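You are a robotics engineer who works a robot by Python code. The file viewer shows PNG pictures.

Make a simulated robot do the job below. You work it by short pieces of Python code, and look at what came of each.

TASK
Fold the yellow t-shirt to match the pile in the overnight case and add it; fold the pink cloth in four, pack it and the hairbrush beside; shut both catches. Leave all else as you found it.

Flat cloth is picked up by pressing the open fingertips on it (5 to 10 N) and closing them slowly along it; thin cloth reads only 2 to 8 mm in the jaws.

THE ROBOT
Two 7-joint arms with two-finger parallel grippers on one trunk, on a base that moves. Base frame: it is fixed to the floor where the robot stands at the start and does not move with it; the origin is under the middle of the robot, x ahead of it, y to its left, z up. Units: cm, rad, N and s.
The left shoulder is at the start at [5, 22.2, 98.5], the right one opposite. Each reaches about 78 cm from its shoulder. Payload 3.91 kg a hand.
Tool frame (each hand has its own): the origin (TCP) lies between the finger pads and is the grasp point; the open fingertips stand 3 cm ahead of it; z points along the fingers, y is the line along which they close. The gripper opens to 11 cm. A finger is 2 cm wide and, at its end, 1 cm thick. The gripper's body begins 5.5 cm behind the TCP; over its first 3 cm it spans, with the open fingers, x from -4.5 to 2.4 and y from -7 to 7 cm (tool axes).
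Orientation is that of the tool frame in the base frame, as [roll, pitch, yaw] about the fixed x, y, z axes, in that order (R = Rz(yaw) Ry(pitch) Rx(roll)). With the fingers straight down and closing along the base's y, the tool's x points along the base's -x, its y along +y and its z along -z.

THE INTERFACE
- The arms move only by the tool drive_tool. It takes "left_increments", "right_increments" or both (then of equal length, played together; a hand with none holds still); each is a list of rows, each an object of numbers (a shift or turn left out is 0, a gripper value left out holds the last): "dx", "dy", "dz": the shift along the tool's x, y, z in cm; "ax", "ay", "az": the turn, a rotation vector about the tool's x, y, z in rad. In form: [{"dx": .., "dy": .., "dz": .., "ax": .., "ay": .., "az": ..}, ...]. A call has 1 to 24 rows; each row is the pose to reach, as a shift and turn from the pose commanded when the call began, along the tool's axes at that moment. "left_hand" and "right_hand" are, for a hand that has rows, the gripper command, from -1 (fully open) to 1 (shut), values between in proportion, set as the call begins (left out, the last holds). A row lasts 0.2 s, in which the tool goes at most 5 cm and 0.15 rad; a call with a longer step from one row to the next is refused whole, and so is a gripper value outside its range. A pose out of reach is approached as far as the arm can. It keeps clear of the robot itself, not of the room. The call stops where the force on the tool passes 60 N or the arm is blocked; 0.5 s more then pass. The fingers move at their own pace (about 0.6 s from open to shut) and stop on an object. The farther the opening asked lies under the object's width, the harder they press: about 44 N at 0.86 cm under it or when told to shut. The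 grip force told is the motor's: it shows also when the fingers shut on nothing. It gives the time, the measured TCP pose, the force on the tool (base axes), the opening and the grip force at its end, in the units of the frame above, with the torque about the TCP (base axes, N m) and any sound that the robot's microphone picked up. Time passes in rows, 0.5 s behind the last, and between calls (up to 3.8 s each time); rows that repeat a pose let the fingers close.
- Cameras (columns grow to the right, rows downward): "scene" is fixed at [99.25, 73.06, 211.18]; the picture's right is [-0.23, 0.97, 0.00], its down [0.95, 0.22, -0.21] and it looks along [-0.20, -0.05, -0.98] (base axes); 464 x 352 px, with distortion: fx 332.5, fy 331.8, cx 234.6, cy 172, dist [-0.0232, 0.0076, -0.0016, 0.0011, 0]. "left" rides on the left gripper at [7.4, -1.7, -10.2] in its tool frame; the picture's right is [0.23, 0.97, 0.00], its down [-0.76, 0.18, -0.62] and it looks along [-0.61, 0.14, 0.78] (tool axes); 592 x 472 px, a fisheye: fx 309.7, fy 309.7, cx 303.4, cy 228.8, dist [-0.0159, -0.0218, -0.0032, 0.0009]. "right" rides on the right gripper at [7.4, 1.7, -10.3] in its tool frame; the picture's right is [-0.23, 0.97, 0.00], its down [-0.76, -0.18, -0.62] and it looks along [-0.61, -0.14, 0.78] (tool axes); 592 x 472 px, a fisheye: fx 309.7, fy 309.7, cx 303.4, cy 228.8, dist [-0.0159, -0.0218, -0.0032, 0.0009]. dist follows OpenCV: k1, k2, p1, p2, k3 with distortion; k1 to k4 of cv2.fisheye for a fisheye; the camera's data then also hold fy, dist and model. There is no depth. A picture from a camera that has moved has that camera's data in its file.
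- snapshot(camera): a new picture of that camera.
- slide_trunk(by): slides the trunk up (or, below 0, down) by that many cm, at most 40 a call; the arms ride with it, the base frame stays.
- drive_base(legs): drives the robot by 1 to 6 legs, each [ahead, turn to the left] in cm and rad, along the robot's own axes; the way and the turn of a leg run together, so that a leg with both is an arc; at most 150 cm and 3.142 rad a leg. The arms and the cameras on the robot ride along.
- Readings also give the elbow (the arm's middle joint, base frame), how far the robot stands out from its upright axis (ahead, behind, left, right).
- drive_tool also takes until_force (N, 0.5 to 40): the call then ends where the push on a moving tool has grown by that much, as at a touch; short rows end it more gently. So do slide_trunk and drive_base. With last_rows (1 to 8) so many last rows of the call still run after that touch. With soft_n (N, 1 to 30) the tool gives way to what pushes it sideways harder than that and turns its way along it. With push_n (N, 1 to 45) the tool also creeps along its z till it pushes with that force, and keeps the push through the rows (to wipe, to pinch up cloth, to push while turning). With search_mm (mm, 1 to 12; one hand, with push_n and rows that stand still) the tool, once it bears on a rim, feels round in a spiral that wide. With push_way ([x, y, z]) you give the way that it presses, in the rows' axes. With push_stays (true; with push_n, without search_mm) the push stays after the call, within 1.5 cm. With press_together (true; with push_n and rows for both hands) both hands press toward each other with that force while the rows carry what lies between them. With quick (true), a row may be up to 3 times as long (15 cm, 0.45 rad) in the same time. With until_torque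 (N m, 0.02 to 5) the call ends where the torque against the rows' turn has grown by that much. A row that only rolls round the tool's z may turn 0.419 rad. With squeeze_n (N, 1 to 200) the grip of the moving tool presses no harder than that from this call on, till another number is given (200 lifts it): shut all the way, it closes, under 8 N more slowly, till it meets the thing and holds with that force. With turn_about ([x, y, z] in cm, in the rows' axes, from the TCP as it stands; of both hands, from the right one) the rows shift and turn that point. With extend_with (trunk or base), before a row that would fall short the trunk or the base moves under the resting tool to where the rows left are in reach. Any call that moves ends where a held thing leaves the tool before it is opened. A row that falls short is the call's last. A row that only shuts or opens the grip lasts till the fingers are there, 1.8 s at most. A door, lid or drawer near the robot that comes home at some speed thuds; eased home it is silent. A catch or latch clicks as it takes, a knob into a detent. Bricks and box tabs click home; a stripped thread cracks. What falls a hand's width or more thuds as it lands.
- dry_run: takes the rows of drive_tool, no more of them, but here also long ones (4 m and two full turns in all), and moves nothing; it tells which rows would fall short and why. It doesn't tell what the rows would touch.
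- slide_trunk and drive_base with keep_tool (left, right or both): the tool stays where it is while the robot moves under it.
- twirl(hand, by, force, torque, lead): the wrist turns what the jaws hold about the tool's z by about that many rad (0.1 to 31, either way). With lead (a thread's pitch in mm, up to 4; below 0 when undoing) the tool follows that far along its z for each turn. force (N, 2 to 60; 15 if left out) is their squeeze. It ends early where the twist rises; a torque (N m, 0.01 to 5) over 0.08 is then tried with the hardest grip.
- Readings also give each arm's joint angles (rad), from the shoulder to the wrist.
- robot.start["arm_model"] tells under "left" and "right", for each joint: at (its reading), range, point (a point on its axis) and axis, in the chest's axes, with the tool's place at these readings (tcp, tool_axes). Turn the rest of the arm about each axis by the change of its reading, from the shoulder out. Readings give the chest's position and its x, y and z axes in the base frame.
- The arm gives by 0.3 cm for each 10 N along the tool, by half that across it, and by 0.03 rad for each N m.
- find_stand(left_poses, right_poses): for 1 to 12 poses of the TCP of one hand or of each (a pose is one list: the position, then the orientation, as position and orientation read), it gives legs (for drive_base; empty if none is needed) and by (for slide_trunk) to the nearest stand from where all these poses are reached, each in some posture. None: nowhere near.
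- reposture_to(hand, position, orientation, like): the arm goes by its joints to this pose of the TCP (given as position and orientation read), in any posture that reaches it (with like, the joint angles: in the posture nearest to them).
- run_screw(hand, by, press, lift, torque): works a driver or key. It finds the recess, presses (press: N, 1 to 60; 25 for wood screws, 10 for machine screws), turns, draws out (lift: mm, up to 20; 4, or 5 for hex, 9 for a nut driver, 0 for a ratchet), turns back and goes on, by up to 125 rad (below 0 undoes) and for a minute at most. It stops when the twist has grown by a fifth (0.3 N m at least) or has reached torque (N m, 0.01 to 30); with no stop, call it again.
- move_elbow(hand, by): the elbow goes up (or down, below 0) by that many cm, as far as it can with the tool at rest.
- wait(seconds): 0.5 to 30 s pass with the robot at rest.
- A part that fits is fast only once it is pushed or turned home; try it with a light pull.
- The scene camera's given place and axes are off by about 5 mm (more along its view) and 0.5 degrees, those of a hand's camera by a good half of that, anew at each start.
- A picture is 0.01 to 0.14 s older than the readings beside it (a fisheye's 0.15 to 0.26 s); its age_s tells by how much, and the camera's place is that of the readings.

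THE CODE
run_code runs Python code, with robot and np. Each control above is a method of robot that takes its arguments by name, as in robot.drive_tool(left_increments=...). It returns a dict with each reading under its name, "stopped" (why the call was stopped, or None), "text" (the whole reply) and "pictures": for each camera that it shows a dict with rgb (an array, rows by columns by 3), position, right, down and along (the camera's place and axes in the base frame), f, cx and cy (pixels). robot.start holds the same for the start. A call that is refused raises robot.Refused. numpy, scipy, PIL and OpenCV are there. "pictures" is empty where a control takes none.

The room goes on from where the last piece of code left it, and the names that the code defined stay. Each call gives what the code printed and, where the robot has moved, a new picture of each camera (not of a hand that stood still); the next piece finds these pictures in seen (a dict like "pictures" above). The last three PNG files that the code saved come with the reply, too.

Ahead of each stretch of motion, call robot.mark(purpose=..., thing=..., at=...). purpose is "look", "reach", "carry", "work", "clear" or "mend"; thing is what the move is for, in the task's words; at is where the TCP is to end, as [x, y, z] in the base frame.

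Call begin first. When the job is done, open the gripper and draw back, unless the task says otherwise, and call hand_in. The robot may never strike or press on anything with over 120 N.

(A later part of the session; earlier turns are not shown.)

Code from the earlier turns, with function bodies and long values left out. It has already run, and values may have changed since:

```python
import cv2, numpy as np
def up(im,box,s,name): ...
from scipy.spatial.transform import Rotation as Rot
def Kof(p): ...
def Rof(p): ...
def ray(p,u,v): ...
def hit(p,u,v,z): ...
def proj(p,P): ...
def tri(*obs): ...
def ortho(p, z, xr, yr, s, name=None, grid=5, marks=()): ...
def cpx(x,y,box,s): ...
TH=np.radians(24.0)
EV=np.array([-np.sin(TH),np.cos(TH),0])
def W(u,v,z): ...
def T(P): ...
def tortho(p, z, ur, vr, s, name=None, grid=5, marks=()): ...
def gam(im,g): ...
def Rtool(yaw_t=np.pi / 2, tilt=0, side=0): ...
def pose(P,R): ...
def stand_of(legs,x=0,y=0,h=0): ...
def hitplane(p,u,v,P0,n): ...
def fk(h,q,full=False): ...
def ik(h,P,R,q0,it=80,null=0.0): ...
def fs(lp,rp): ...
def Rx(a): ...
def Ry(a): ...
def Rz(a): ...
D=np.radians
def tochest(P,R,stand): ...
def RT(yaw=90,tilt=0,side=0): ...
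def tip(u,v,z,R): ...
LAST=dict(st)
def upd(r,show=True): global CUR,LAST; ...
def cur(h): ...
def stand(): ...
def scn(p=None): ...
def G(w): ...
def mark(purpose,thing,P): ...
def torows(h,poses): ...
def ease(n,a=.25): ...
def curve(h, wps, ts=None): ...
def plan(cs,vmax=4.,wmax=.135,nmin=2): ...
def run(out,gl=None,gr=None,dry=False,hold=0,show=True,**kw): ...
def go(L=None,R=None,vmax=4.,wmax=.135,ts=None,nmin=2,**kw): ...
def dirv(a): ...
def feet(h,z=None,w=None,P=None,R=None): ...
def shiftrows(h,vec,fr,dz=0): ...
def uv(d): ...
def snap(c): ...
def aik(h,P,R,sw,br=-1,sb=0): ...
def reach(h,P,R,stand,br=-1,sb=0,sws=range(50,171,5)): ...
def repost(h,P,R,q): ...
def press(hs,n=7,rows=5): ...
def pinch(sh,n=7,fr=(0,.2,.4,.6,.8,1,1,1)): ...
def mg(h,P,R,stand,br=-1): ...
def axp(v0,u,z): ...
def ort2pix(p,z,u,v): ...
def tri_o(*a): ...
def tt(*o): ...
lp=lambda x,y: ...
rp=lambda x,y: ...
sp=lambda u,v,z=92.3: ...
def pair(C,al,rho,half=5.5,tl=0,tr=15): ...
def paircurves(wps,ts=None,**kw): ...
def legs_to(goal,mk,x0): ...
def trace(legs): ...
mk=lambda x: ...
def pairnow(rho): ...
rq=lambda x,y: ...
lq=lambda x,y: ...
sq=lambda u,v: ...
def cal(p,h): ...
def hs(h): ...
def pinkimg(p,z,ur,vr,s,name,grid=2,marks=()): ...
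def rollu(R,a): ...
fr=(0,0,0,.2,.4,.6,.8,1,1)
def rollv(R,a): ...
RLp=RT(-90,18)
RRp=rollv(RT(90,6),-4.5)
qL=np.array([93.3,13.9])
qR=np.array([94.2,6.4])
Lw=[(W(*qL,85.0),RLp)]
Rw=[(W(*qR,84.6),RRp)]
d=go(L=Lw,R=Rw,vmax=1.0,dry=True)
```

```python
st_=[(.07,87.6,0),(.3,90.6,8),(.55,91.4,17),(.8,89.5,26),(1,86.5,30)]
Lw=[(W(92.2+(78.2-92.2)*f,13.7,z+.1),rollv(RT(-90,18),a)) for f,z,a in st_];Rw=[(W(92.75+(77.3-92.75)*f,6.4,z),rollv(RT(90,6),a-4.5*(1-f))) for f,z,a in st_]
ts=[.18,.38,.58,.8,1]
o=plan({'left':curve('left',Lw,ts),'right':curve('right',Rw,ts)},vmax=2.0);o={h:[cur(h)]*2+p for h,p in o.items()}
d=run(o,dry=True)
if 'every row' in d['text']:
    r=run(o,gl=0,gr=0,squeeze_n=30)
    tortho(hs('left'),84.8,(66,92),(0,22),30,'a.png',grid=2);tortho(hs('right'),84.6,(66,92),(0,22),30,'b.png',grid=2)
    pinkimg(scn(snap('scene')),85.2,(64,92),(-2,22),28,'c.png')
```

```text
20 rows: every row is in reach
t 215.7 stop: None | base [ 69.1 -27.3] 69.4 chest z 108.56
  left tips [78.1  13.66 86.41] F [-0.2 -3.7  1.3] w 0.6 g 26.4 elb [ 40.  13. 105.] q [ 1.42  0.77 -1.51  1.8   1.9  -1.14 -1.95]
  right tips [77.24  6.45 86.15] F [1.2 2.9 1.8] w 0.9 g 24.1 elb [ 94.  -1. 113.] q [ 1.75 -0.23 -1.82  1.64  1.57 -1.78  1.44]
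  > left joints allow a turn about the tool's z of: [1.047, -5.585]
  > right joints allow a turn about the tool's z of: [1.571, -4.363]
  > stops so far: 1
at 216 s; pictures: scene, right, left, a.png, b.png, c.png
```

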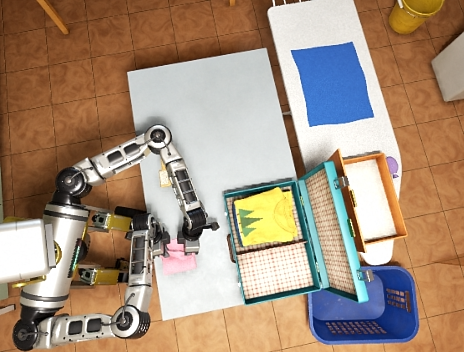

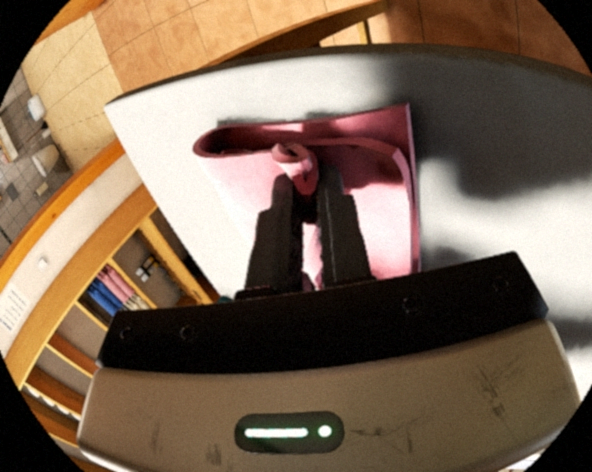

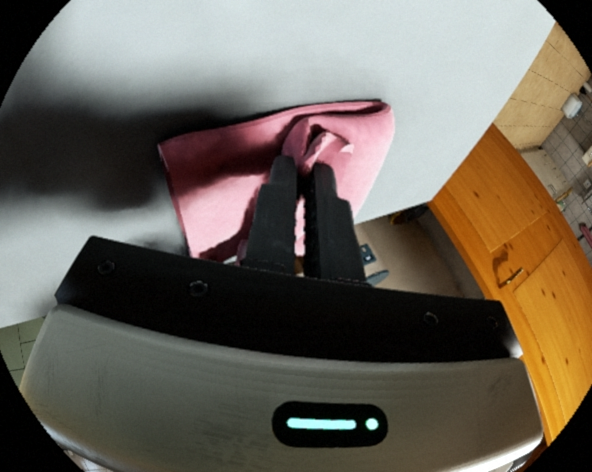

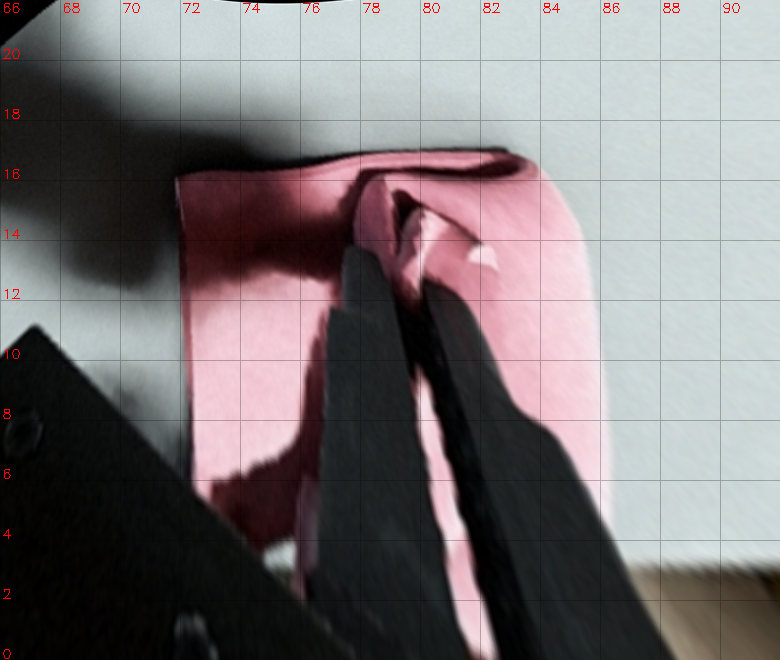

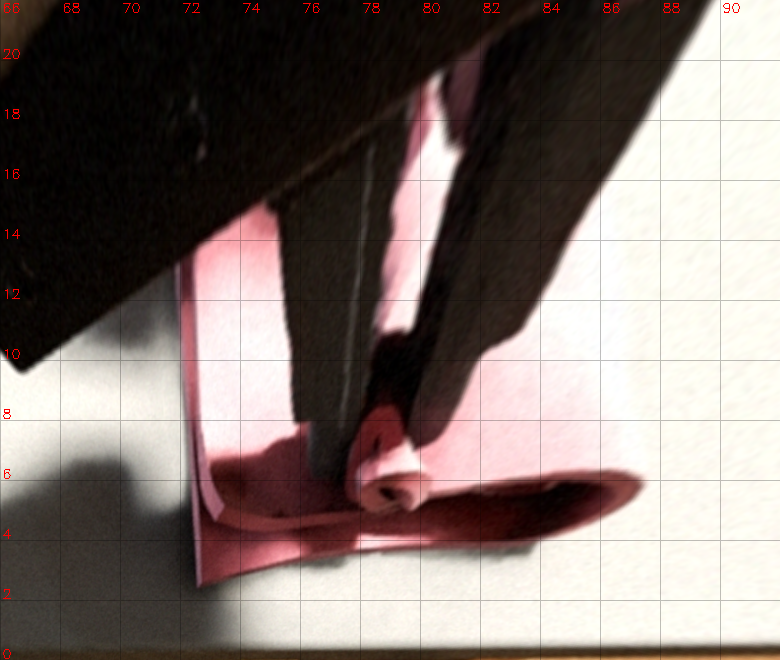

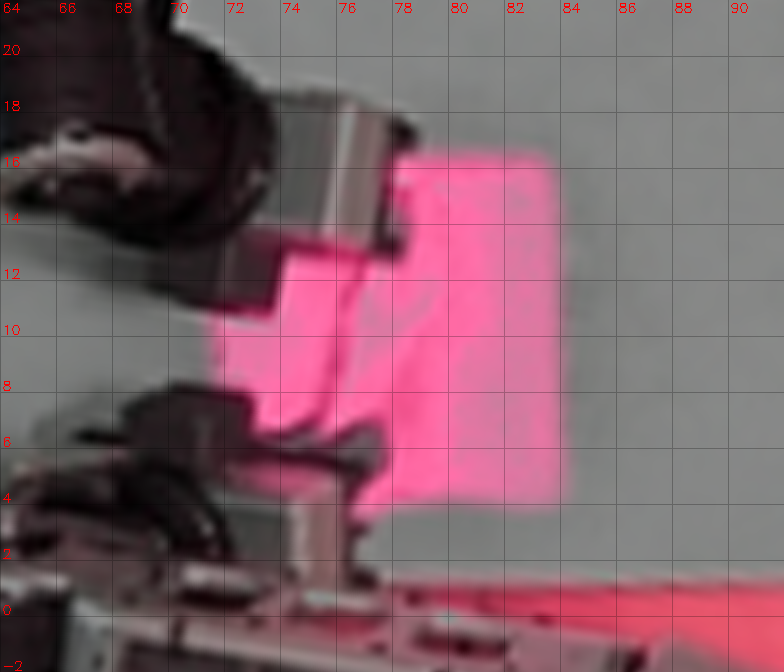

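```python
go(L=[(W(77.5,13.66,86.3),rollv(RT(-90,18),30))],R=[(W(76.6,6.45,86.1),rollv(RT(90,6),30))],vmax=1,show=False)
mark('clear','pink cloth',W(72,6,94))
cs={'left':curve('left',[(W(72.0,13.7,86.0),rollv(RT(-90,18),15)),(W(70.7,13.9,87.5),rollv(RT(-90,18),10)),(W(72,17,92),RT(-90,14))],[.6,.75,1]),
    'right':curve('right',[(W(72.0,6.4,85.85),rollv(RT(90,6),15)),(W(70.7,6.4,87.4),rollv(RT(90,6),10)),(W(73,6.4,92),RT(90,6))],[.6,.75,1])}
o=plan(cs,vmax=1.8,nmin=14);o={h:[cur(h)]*3+p for h,p in o.items()}
d=run(o,dry=True)
if 'every row' in d['text']:
    r=run(o,gl=1.7,gr=1.8)
    Lb=hs('left');Rb=hs('right')
    tortho(Lb,85.3,(66,92),(0,22),30,'a.png',grid=2);tortho(Rb,85.3,(66,92),(0,22),30,'b.png',grid=2)
    pinkimg(scn(snap('scene')),85.2,(64,92),(-2,22),28,'c.png')
```

```text
18 rows: every row is in reach
t 220.8 stop: None | base [ 69.1 -27.3] 69.4 chest z 108.53
  left tips [71.98 17.06 91.98] F [-1.6 -0.1  0.8] w 1.69 g 0.1 elb [ 44.  14. 112.] q [ 1.72  0.62 -1.62  1.62  1.93 -1.65 -1.77]
  right tips [72.94  6.37 91.93] F [-0.8 -1.6  2.8] w 1.8 g 0.6 elb [101.  -2. 113.] q [ 1.72  0.03 -1.52  1.8   1.62 -1.57  1.42]
  > left joints allow a turn about the tool's z of: [1.222, -5.061]
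  > right joints allow a turn about the tool's z of: [1.571, -4.363]
  > stops so far: 1
at 221 s; pictures: scene, right, left, a.png, b.png, c.png
```

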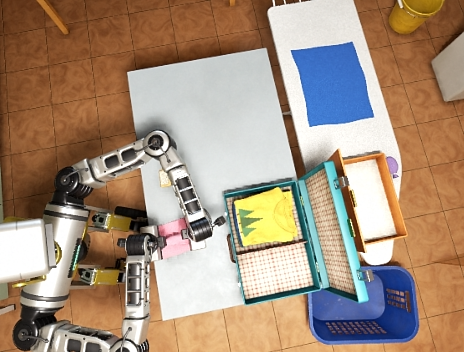

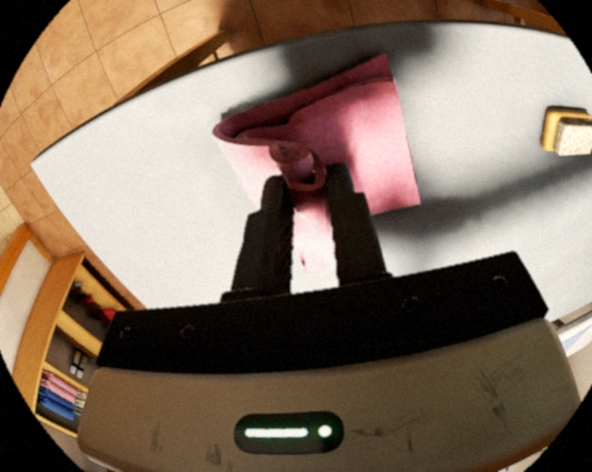

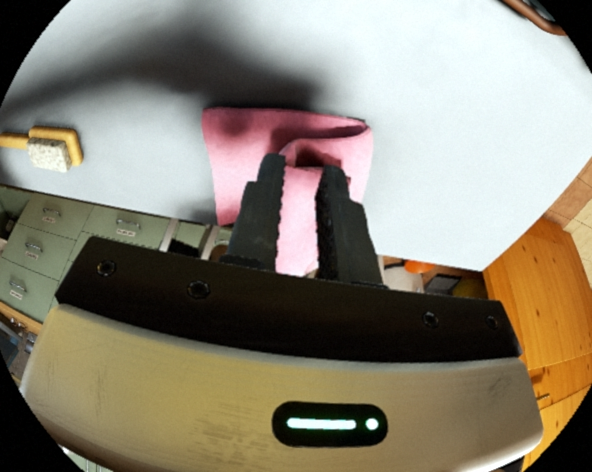

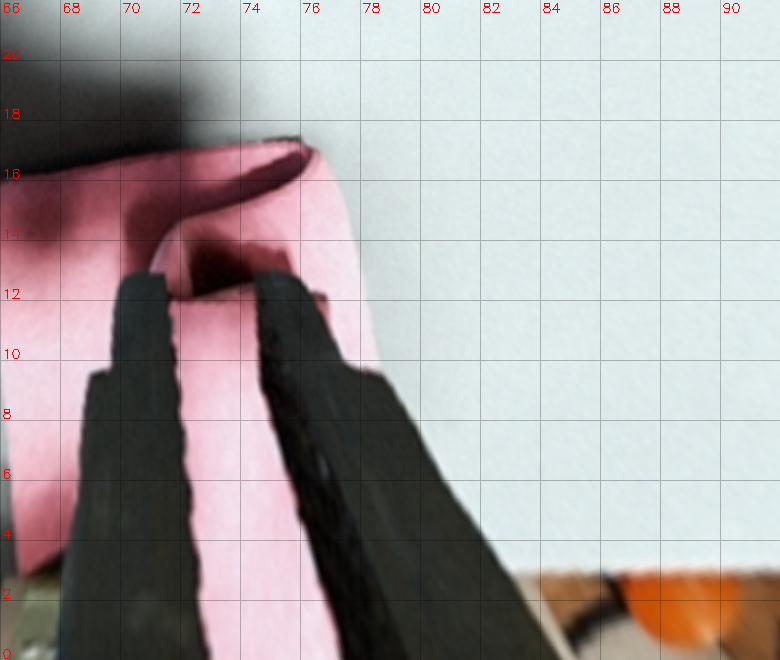

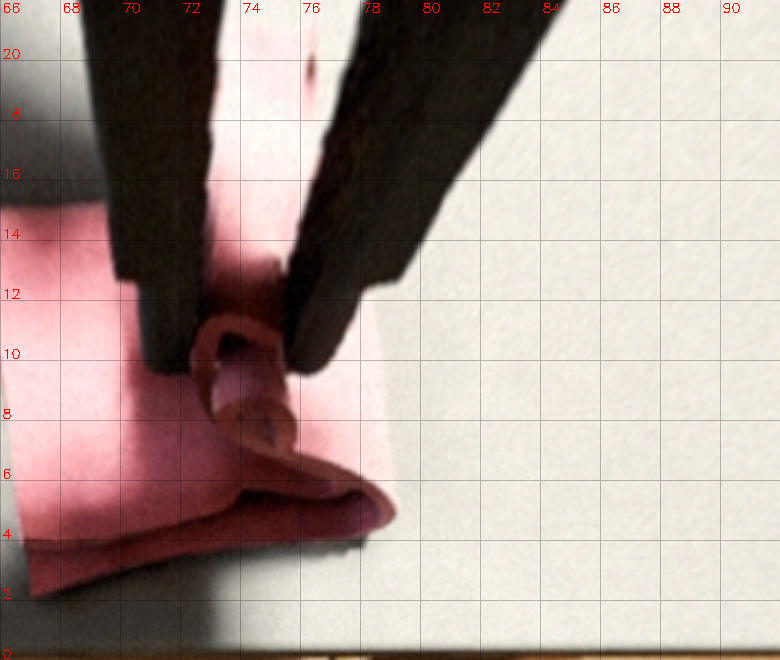

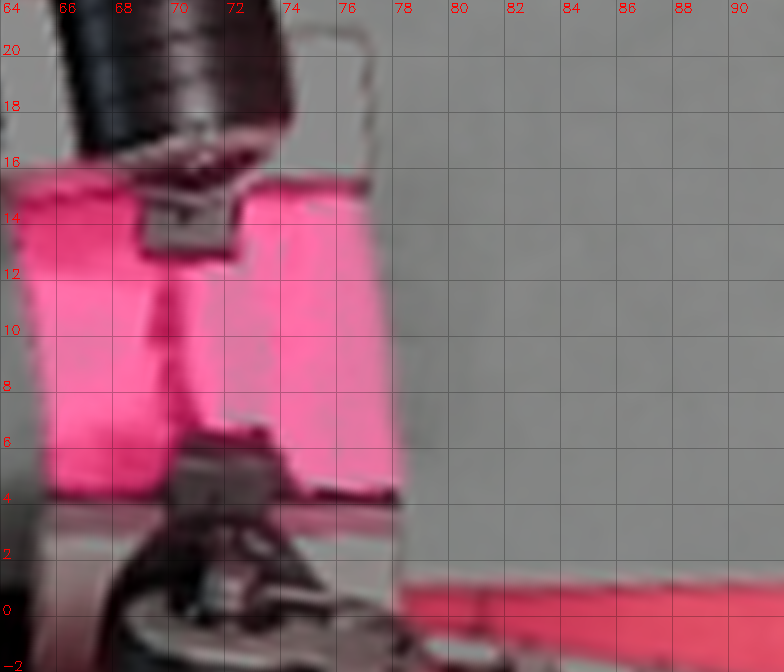

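```python
up(gam(seen['right']['rgb'],.7),(190,40,440,300),4,'a.png');up(gam(seen['left']['rgb'],.7),(180,80,400,290),4,'b.png')
tortho(Rb,84.4,(58,84),(0,22),30,'c.png',grid=2)
print(T(hit(Lb,202,109,84.8)),T(hit(Lb,217,226,84.4)),T(hit(Rb,386,54,84.3)),T(hit(Rb,420,205,84.9)))
```

```text
[64.95281854 15.37061076 84.8       ] [66.33451635  1.46699279 84.4       ] [66.75402889  2.45885138 84.3       ] [64.9901114  15.54312468 84.9       ]
at 221 s; pictures: a.png, b.png, c.png
```

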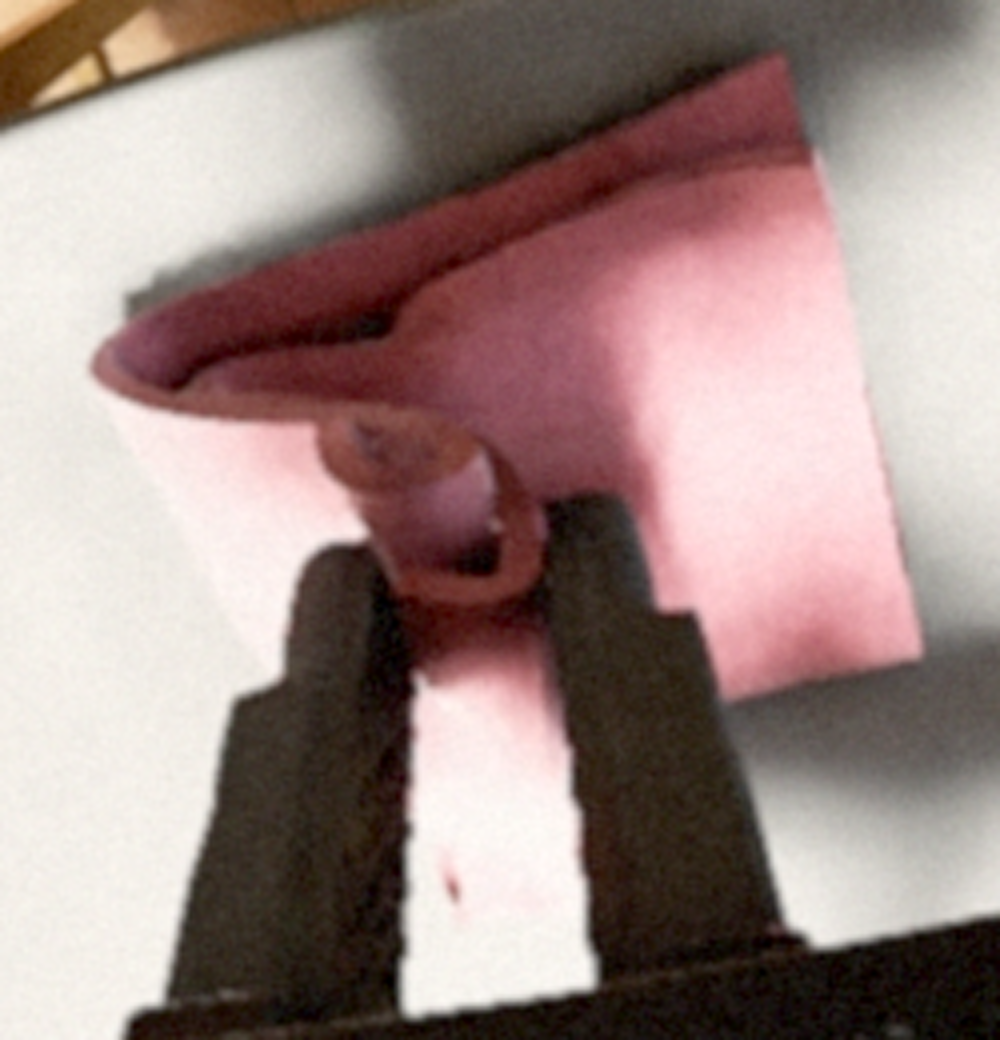

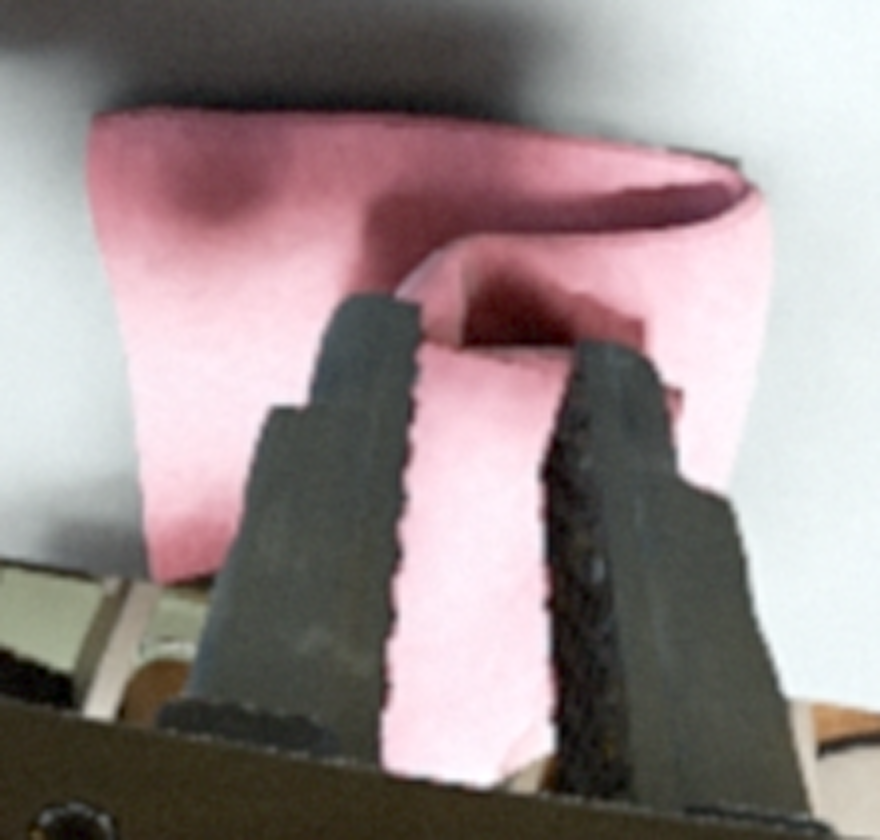

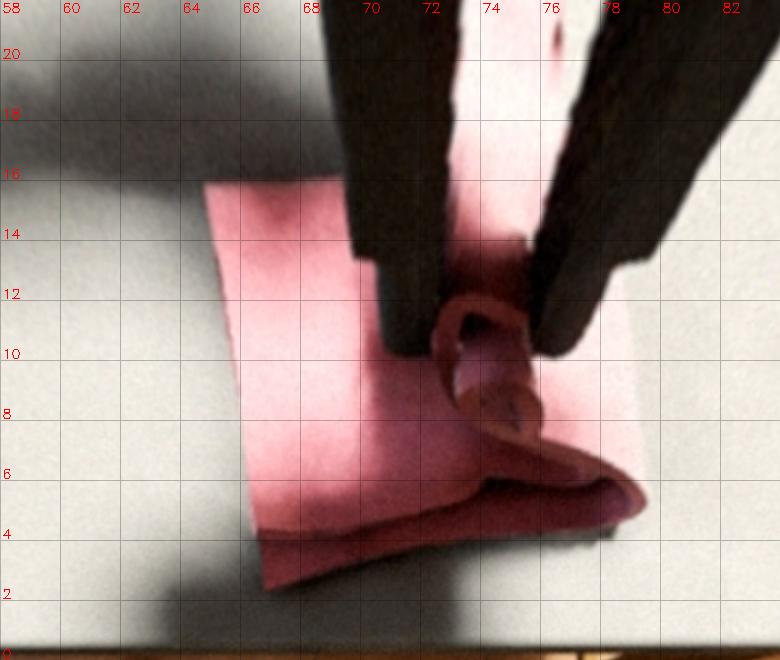

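```python
mark('mend','pink cloth',W(70.8,6,89))
Lw=[(W(74,16,91),RT(-84,16)),(W(75.6,13.8,89),RT(-83,16))];Rw=[(W(71.6,6.1,89.3),rollv(RT(95,6),18)),(W(70.7,6.0,86.3),rollv(RT(97,6),28))]
d=go(L=Lw,R=Rw,ts=[.5,1],vmax=1.6,dry=True)
if 'every row' in d['text']:
    r=go(L=Lw,R=Rw,ts=[.5,1],vmax=1.6,gl=0,squeeze_n=10)
    Lb=hs('left');Rb=hs('right')
    tortho(Lb,85.8,(60,84),(0,22),30,'a.png',grid=2,marks=feet('left'));tortho(Rb,85.3,(60,84),(0,22),30,'b.png',grid=2)
```

```text
7 rows: every row is in reach
t 222.7 stop: None | base [ 69.1 -27.3] 69.4 chest z 108.49
  left tips [75.6  13.79 88.95] F [0.1 1.2 0.8] w 0.0 g 8.3 elb [ 46.  15. 111.] q [ 1.66  0.55 -1.63  1.66  1.92 -1.55 -1.56]
  right tips [70.71  5.89 86.28] F [ 1.9 -1.4  3.2] w 1.8 g 0.3 elb [ 88.  -1. 113.] q [ 1.74 -0.4  -1.78  1.48  1.61 -1.78  1.33]
  > left joints allow a turn about the tool's z of: [1.396, -5.061]
  > right joints allow a turn about the tool's z of: [1.571, -4.189]
  > stops so far: 1
at 223 s; pictures: scene, right, left, a.png, b.png
```

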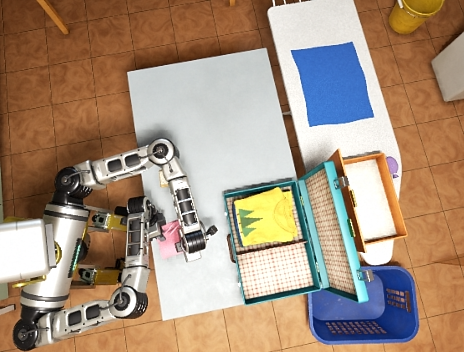

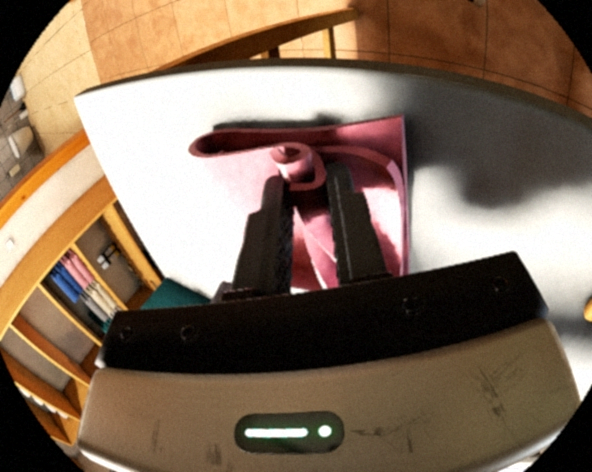

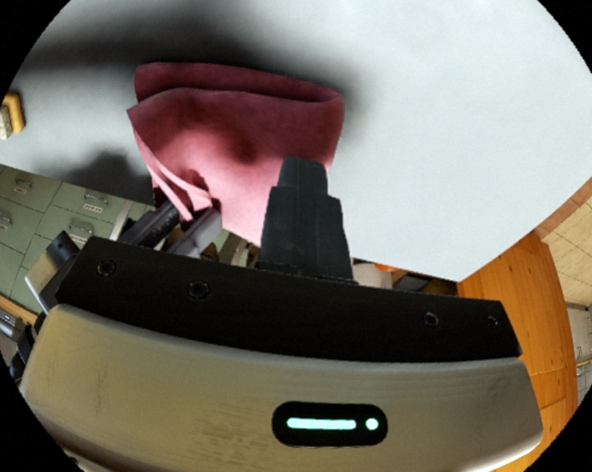

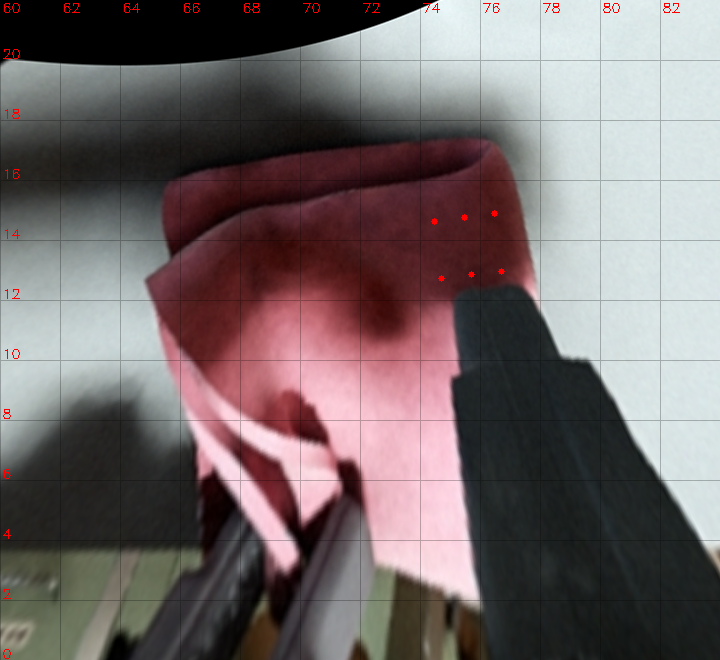

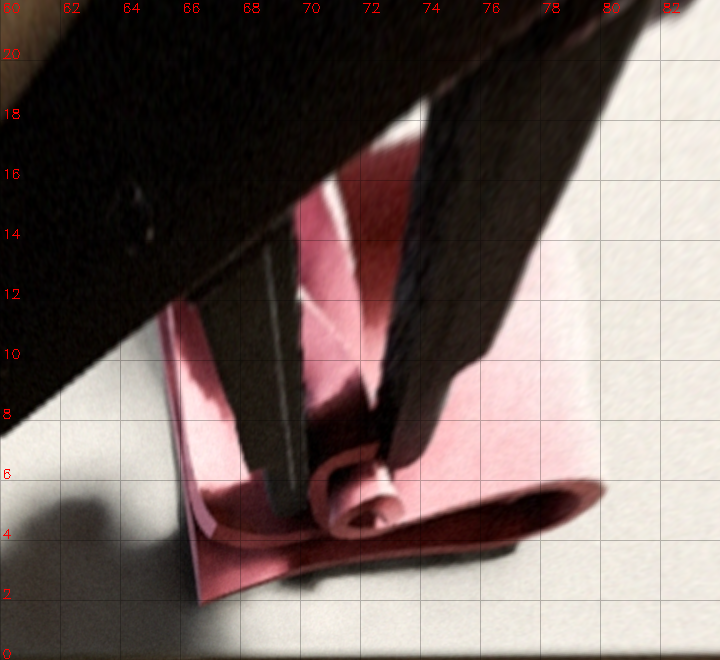

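```python
go(L=[(W(75.2,13.6,85.55),RT(-83,16))],vmax=1.3,show=False)
r=press(['left'],n=4,rows=3)
mark('clear','pink cloth',W(66,5,93))
cs={'right':curve('right',[(W(69.6,5.8,86.2),rollv(RT(97,6),24)),(W(65.0,5.2,86.0),rollv(RT(97,6),6)),(W(64.0,5.0,87.6),rollv(RT(97,6),2)),(W(66,4,91),rollv(RT(97,8),0))],[.15,.62,.78,1])}
o=plan(cs,vmax=1.6,nmin=15);o={h:[cur(h)]*2+p for h,p in o.items()}
d=run(o,dry=True)
if 'every row' in d['text']:
    r=run(o,gr=2.7)
    Lb=hs('left');Rb=hs('right')
    tortho(Lb,85.8,(60,84),(0,22),30,'a.png',grid=2);tortho(Rb,85.3,(60,84),(0,22),30,'b.png',grid=2)
```

```text
t 224.6 stop: None | base [ 69.1 -27.3] 69.4 chest z 108.45
  left tips [75.26 13.61 85.6 ] F [ 0.7 -1.2  4. ] w 0.0 g 7.9 elb [ 46.  15. 109.] q [ 1.61  0.56 -1.67  1.68  1.87 -1.48 -1.57]
  right tips [70.71  5.93 86.33] F [ 1.9 -1.2  3.2] w 1.8 g 0.1 elb [ 88.  -1. 113.] q [ 1.75 -0.4  -1.78  1.48  1.61 -1.78  1.33]
  > left joints allow a turn about the tool's z of: [1.396, -5.061]
  > stops so far: 1
17 rows: every row is in reach
t 229.0 stop: None | base [ 69.1 -27.3] 69.4 chest z 108.52
  left tips [75.26 13.58 85.56] F [ 0.4 -1.1  4.2] w 0.0 g 7.7 elb [ 46.  15. 109.] q [ 1.6   0.56 -1.67  1.67  1.87 -1.48 -1.57]
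  right tips [66.04  4.04 91.05] F [ 1.2 -0.9  1.2] w 2.7 g 0.0 elb [ 95.  -1. 113.] q [ 1.73 -0.17 -1.54  1.76  1.59 -1.54  1.45]
  > right joints allow a turn about the tool's z of: [1.571, -4.363]
  > stops so far: 1
at 229 s; pictures: scene, right, left, a.png, b.png
```

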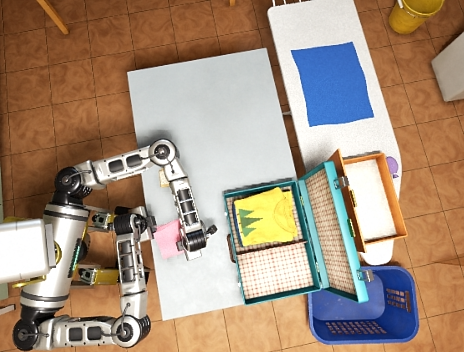

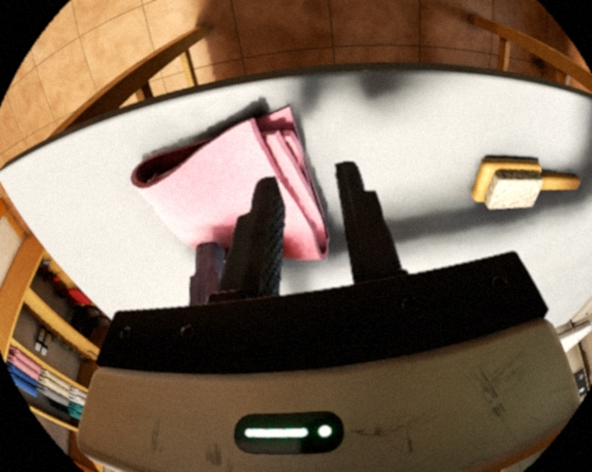

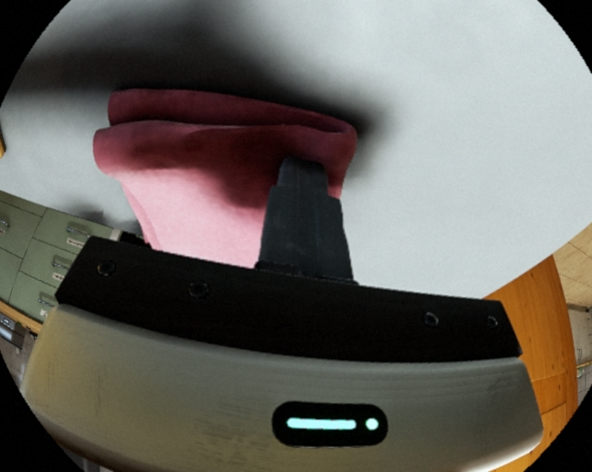

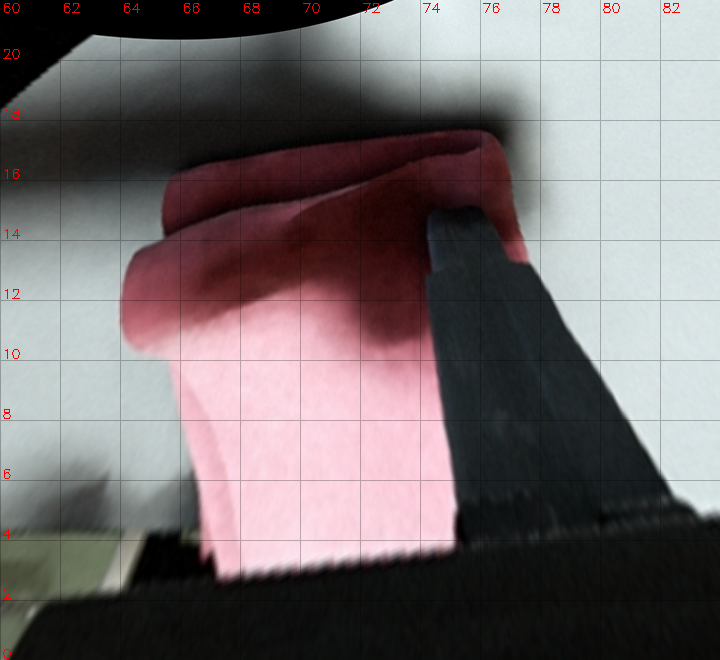

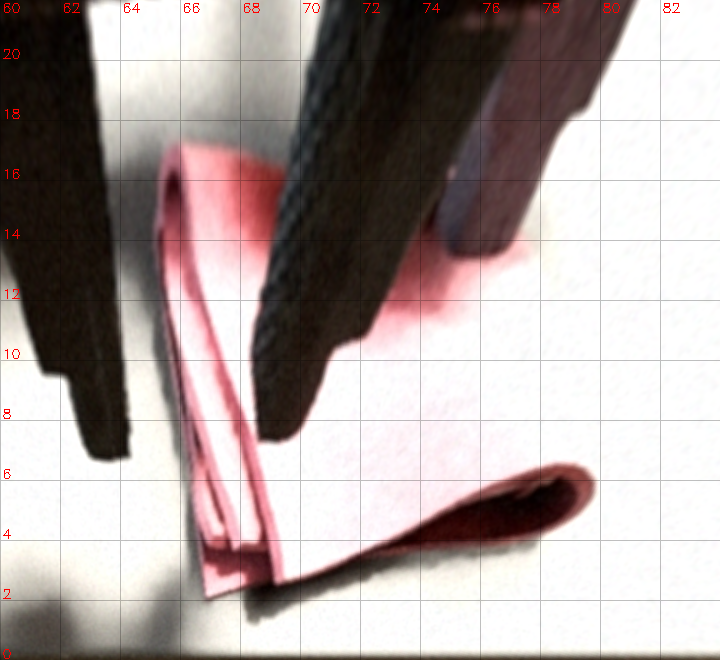

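```python
RRq=rollv(RT(98,0),-7)
mark('reach','pink cloth',W(76.5,10.3,91))
Lw=[(W(75,14.5,90),RT(-80,14)),(W(62,18,98),RT(-45,8)),(W(44,14,101),RT(10,0))]
Rw=[(W(66.5,4,91.2),RT(97,8)),(W(72,6.5,91.5),rollv(RT(98,4),-3)),(W(76.3,10.3,88.8),RRq)]
d=go(L=Lw,R=Rw,ts=[.15,.55,1],dry=True)
if 'every row' in d['text']:
    r=go(L=Lw,R=Rw,ts=[.15,.55,1],gr=5.4,gl=4)
    Rb=hs('right');tortho(Rb,85.2,(62,86),(0,22),34,'b.png',grid=1,marks=feet('right'))
    pinkimg(scn(snap('scene')),85.2,(60,88),(-2,22),28,'c.png')
```

```text
21 rows: every row is in reach
t 233.7 stop: None | base [ 69.1 -27.3] 69.4 chest z 108.6
  left tips [ 43.91  13.87 100.79] F [-0.1 -0.1  1.8] w 4.0 g 0.1 elb [ 23.  -2. 110.] q [ 2.05  1.54 -1.52  2.1   1.87 -2.01 -0.4 ]
  right tips [76.22 10.34 88.67] F [-1.6  0.9  1.5] w 5.4 g 0.1 elb [104.  -3. 109.] q [ 1.58  0.14 -1.52  1.65  1.64 -1.51  1.  ]
  > left joints allow a turn about the tool's z of: [2.618, -3.316]
  > right joints allow a turn about the tool's z of: [1.92, -4.014]
  > stops so far: 1
at 234 s; pictures: scene, right, left, b.png, c.png
```

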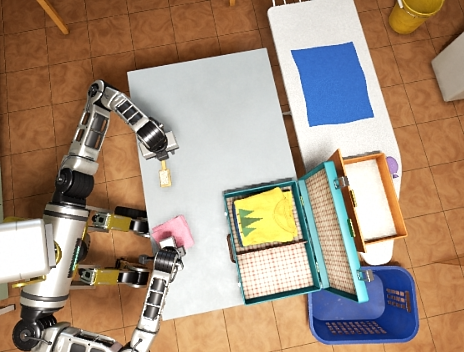

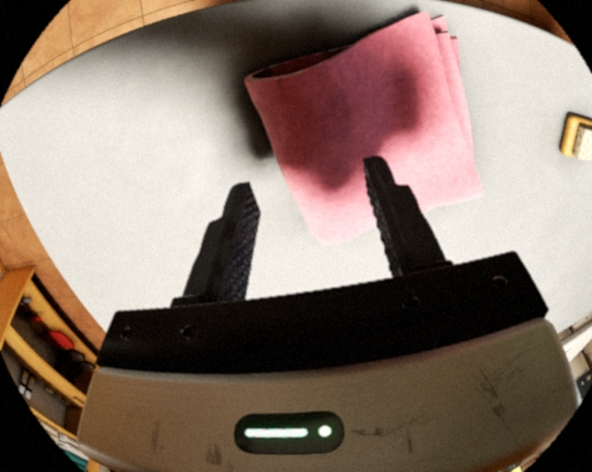

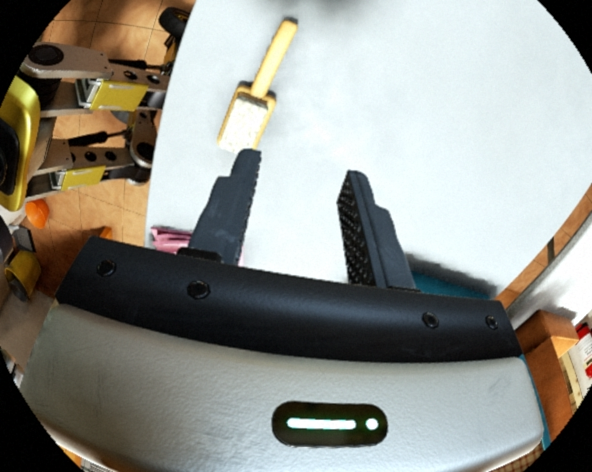

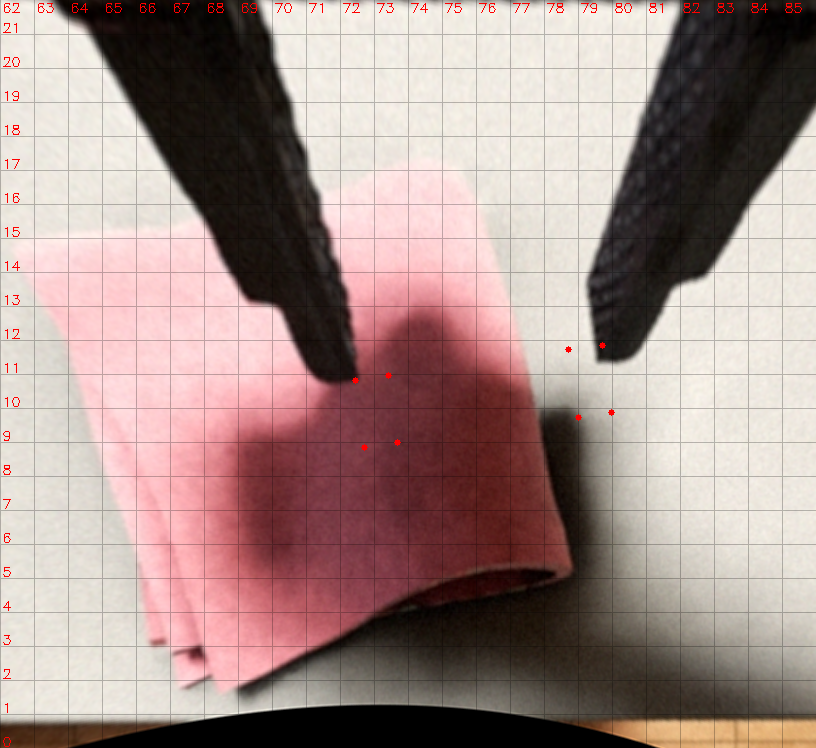

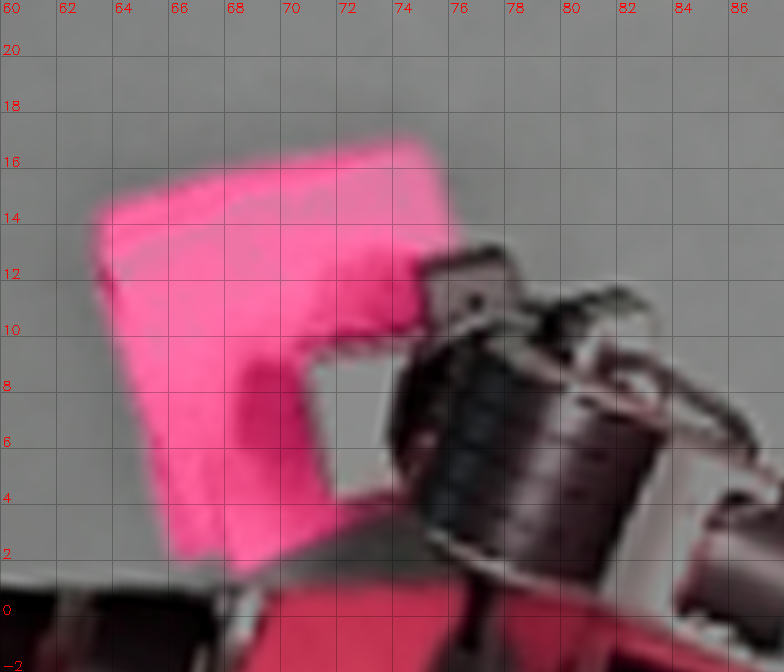

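```python
Rq=RT(106,0,-10);print((Rz(-TH)@Rq[:,2]).round(2))
qc=np.array([75.6,10.3])
go(R=[(W(*qc,84.95),Rq)],vmax=1.3,show=False)
r=press(['right'],n=8,rows=5)
if LAST['right_wrist_force'][2]>4.5:
    mark('carry','pink cloth',W(90,47,89))
    r=pinch({'right':uv(dirv(196))*1.3},n=8,fr=(0,0,.1,.2,.35,.5,.65,.8,.9,1,1,1))
```

```text
[-0.17 -0.05 -0.98]
t 236.2 stop: None | base [ 69.1 -27.3] 69.4 chest z 108.48
  left tips [ 43.92  13.85 100.79] F [-1.1  0.6  1.4] w 4.0 g 0.1 elb [ 23.  -2. 110.] q [ 2.05  1.53 -1.52  2.1   1.88 -2.01 -0.4 ]
  right tips [75.6  10.29 84.66] F [ 0.2 -1.1  7. ] w 5.4 g 0.1 elb [104.  -3. 107.] q [ 1.51  0.14 -1.57  1.61  1.63 -1.43  0.82]
  > right joints allow a turn about the tool's z of: [2.094, -3.84]
  > stops so far: 1
t 241.1 stop: None | base [ 69.1 -27.3] 69.4 chest z 108.48
  left tips [ 43.93  13.84 100.81] F [-1.   0.7  1.5] w 4.0 g 0.1 elb [ 23.  -2. 110.] q [ 2.05  1.53 -1.52  2.1   1.88 -2.01 -0.4 ]
  right tips [74.36  9.93 84.91] F [ 5.9 -0.1  7.7] w 1.74 g 6.4 elb [103.  -3. 107.] q [ 1.51  0.11 -1.57  1.61  1.62 -1.44  0.86]
  > right joints allow a turn about the tool's z of: [2.094, -3.84]
  > stops so far: 1
at 241 s; pictures: scene, right
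```

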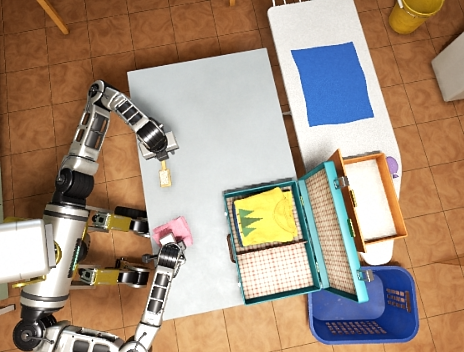

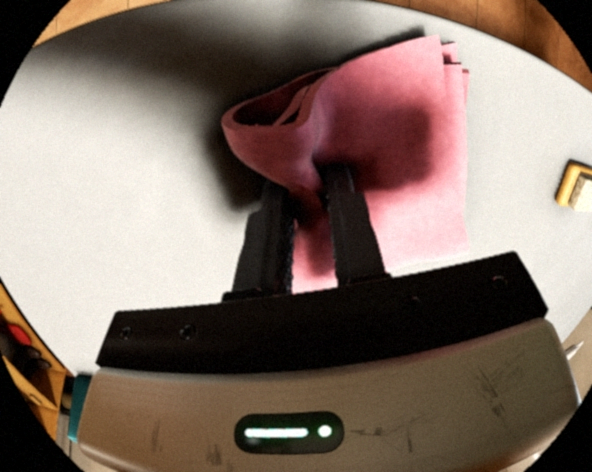

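```python
Rw=[(W(73.8,9.8,88),RT(104,0,-8)),(W(75,11,95),RT(90,0,-8)),(W(86,18,103),RT(30,0,-12))]
o=plan({'right':curve('right',Rw,[.15,.42,1])},vmax=2.8,wmax=.12);o={h:[cur(h)]*2+p for h,p in o.items()}
d=run(o,dry=True)
sd=(70,-19,108,108.5)
for u,v,z,R in[(86,18,103,RT(30,0,-12)),(90,54,95,RT(0,0,-30)),(90,47,86,RT(0,0,-20)),(43.5,10,84.5,RT(180)),(43.5,10,84.5,RT(0)),(89,37,85,RT(0)),(89,37,85,RT(180)),(89,37,85,RT(150)),(89,37,85,RT(210))]:print((Rz(-TH)@R[:,2]).round(2),reach('right',tip(u,v,z,R),R,sd))
if 'every row' in d['text']: r=run(o,gr=0,squeeze_n=30)
```

```text
22 rows: every row is in reach
[-0.1   0.18 -0.98] m0.18 L27 sw(70, 90) q[ 2.1  1.3 -1.5  2.3  2.  -1.8  2.4]
[-0.    0.5  -0.87] m0.78 L51 sw(50, 125) q[ 1.8  0.9 -1.8  1.2  1.4 -1.2  2.2]
[-0.    0.34 -0.94] m0.67 L47 sw(50, 125) q[ 1.5  1.  -1.5  1.4  1.3 -1.3  2.3]
[ 0.  0. -1.] m0.14 L49 sw(50, 130) q[ 1.5 -0.3 -1.5  1.3  1.5 -1.6  0.3]
[ 0.  0. -1.] m0.14 L49 sw(55, 130) q[ 1.5 -0.3 -1.5  1.3  1.5 -1.6 -2.8]
[ 0.  0. -1.] m0.58 L44 sw(55, 120) q[ 1.8  1.  -1.9  1.6  1.7 -1.4  2.4]
[ 0.  0. -1.] m0.58 L44 sw(55, 120) q[ 1.8  1.  -1.9  1.6  1.7 -1.4 -0.8]
[ 0.  0. -1.] m0.58 L44 sw(55, 120) q[ 1.8  1.  -1.9  1.6  1.7 -1.4 -0.2]
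[ 0.  0. -1.] m0.58 L44 sw(55, 120) q[ 1.8  1.  -1.9  1.6  1.7 -1.4 -1.3]
t 245.9 stop: None | base [ 69.1 -27.3] 69.4 chest z 108.44
  left tips [ 43.93  13.88 100.78] F [-1.5  0.8  1.5] w 4.0 g 0.0 elb [ 23.  -2. 110.] q [ 2.05  1.53 -1.52  2.1   1.88 -2.01 -0.4 ]
  right tips [ 85.92  18.04 102.62] F [ 1.6 -0.6  0.6] w 0.92 g 24.0 elb [107.  -6. 117.] q [ 1.85  0.27 -1.44  1.41  1.74 -1.62  1.86]
  > right joints allow a turn about the tool's z of: [1.571, -4.887]
  > stops so far: 1
at 246 s; pictures: scene, right
```

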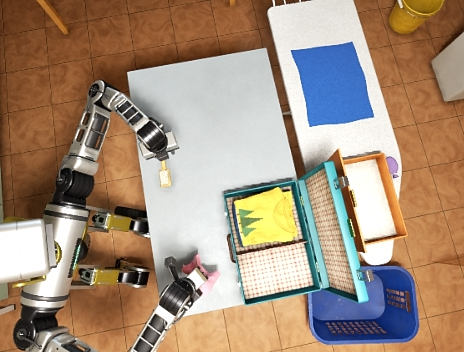

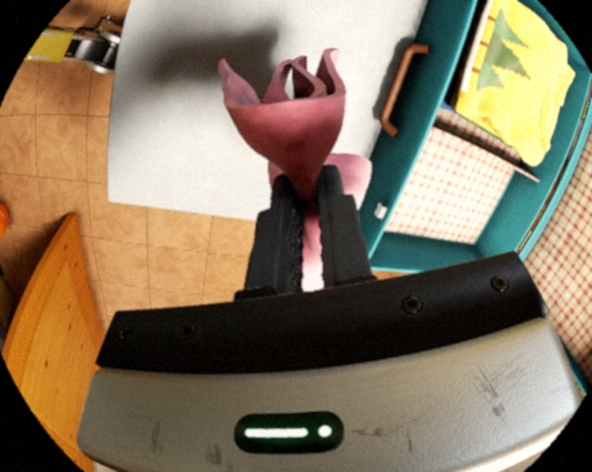

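```python
legs=[[8.5,float(D(108-69.4))]];trace(legs)
r=upd(robot.drive_base(legs=legs,keep_tool='right'))
Rb=hs('right');tortho(Rb,92.4,(74,104),(24,62),24,'b.png',grid=2);tortho(Rb,84.7,(74,104),(24,62),24,'a.png',grid=2)
tortho(scn(snap('scene')),96,(74,100),(6,32),30,'c.png',grid=2);
```

```text
[ 70. -25.] 82; [ 70. -22.] 95; [ 69. -19.] 108; 
t 253.6 stop: None | base [ 69.4 -18.9] 108.2 chest z 108.51
  left tips [ 24.    -2.58 100.78] F [-0.8 -0.8  0.8] w 4.0 g 0.0 elb [ 18. -28. 110.] q [ 2.03  1.53 -1.51  2.1   1.88 -2.01 -0.4 ]
  right tips [ 85.85  17.94 102.66] F [-0.7 -0.8  2.5] w 0.92 g 24.2 elb [114.   9. 112.] q [ 1.96  1.35 -1.28  2.34  1.96 -1.84  2.42]
  > stops so far: 1
at 254 s; pictures: scene, left, b.png, a.png, c.png
```

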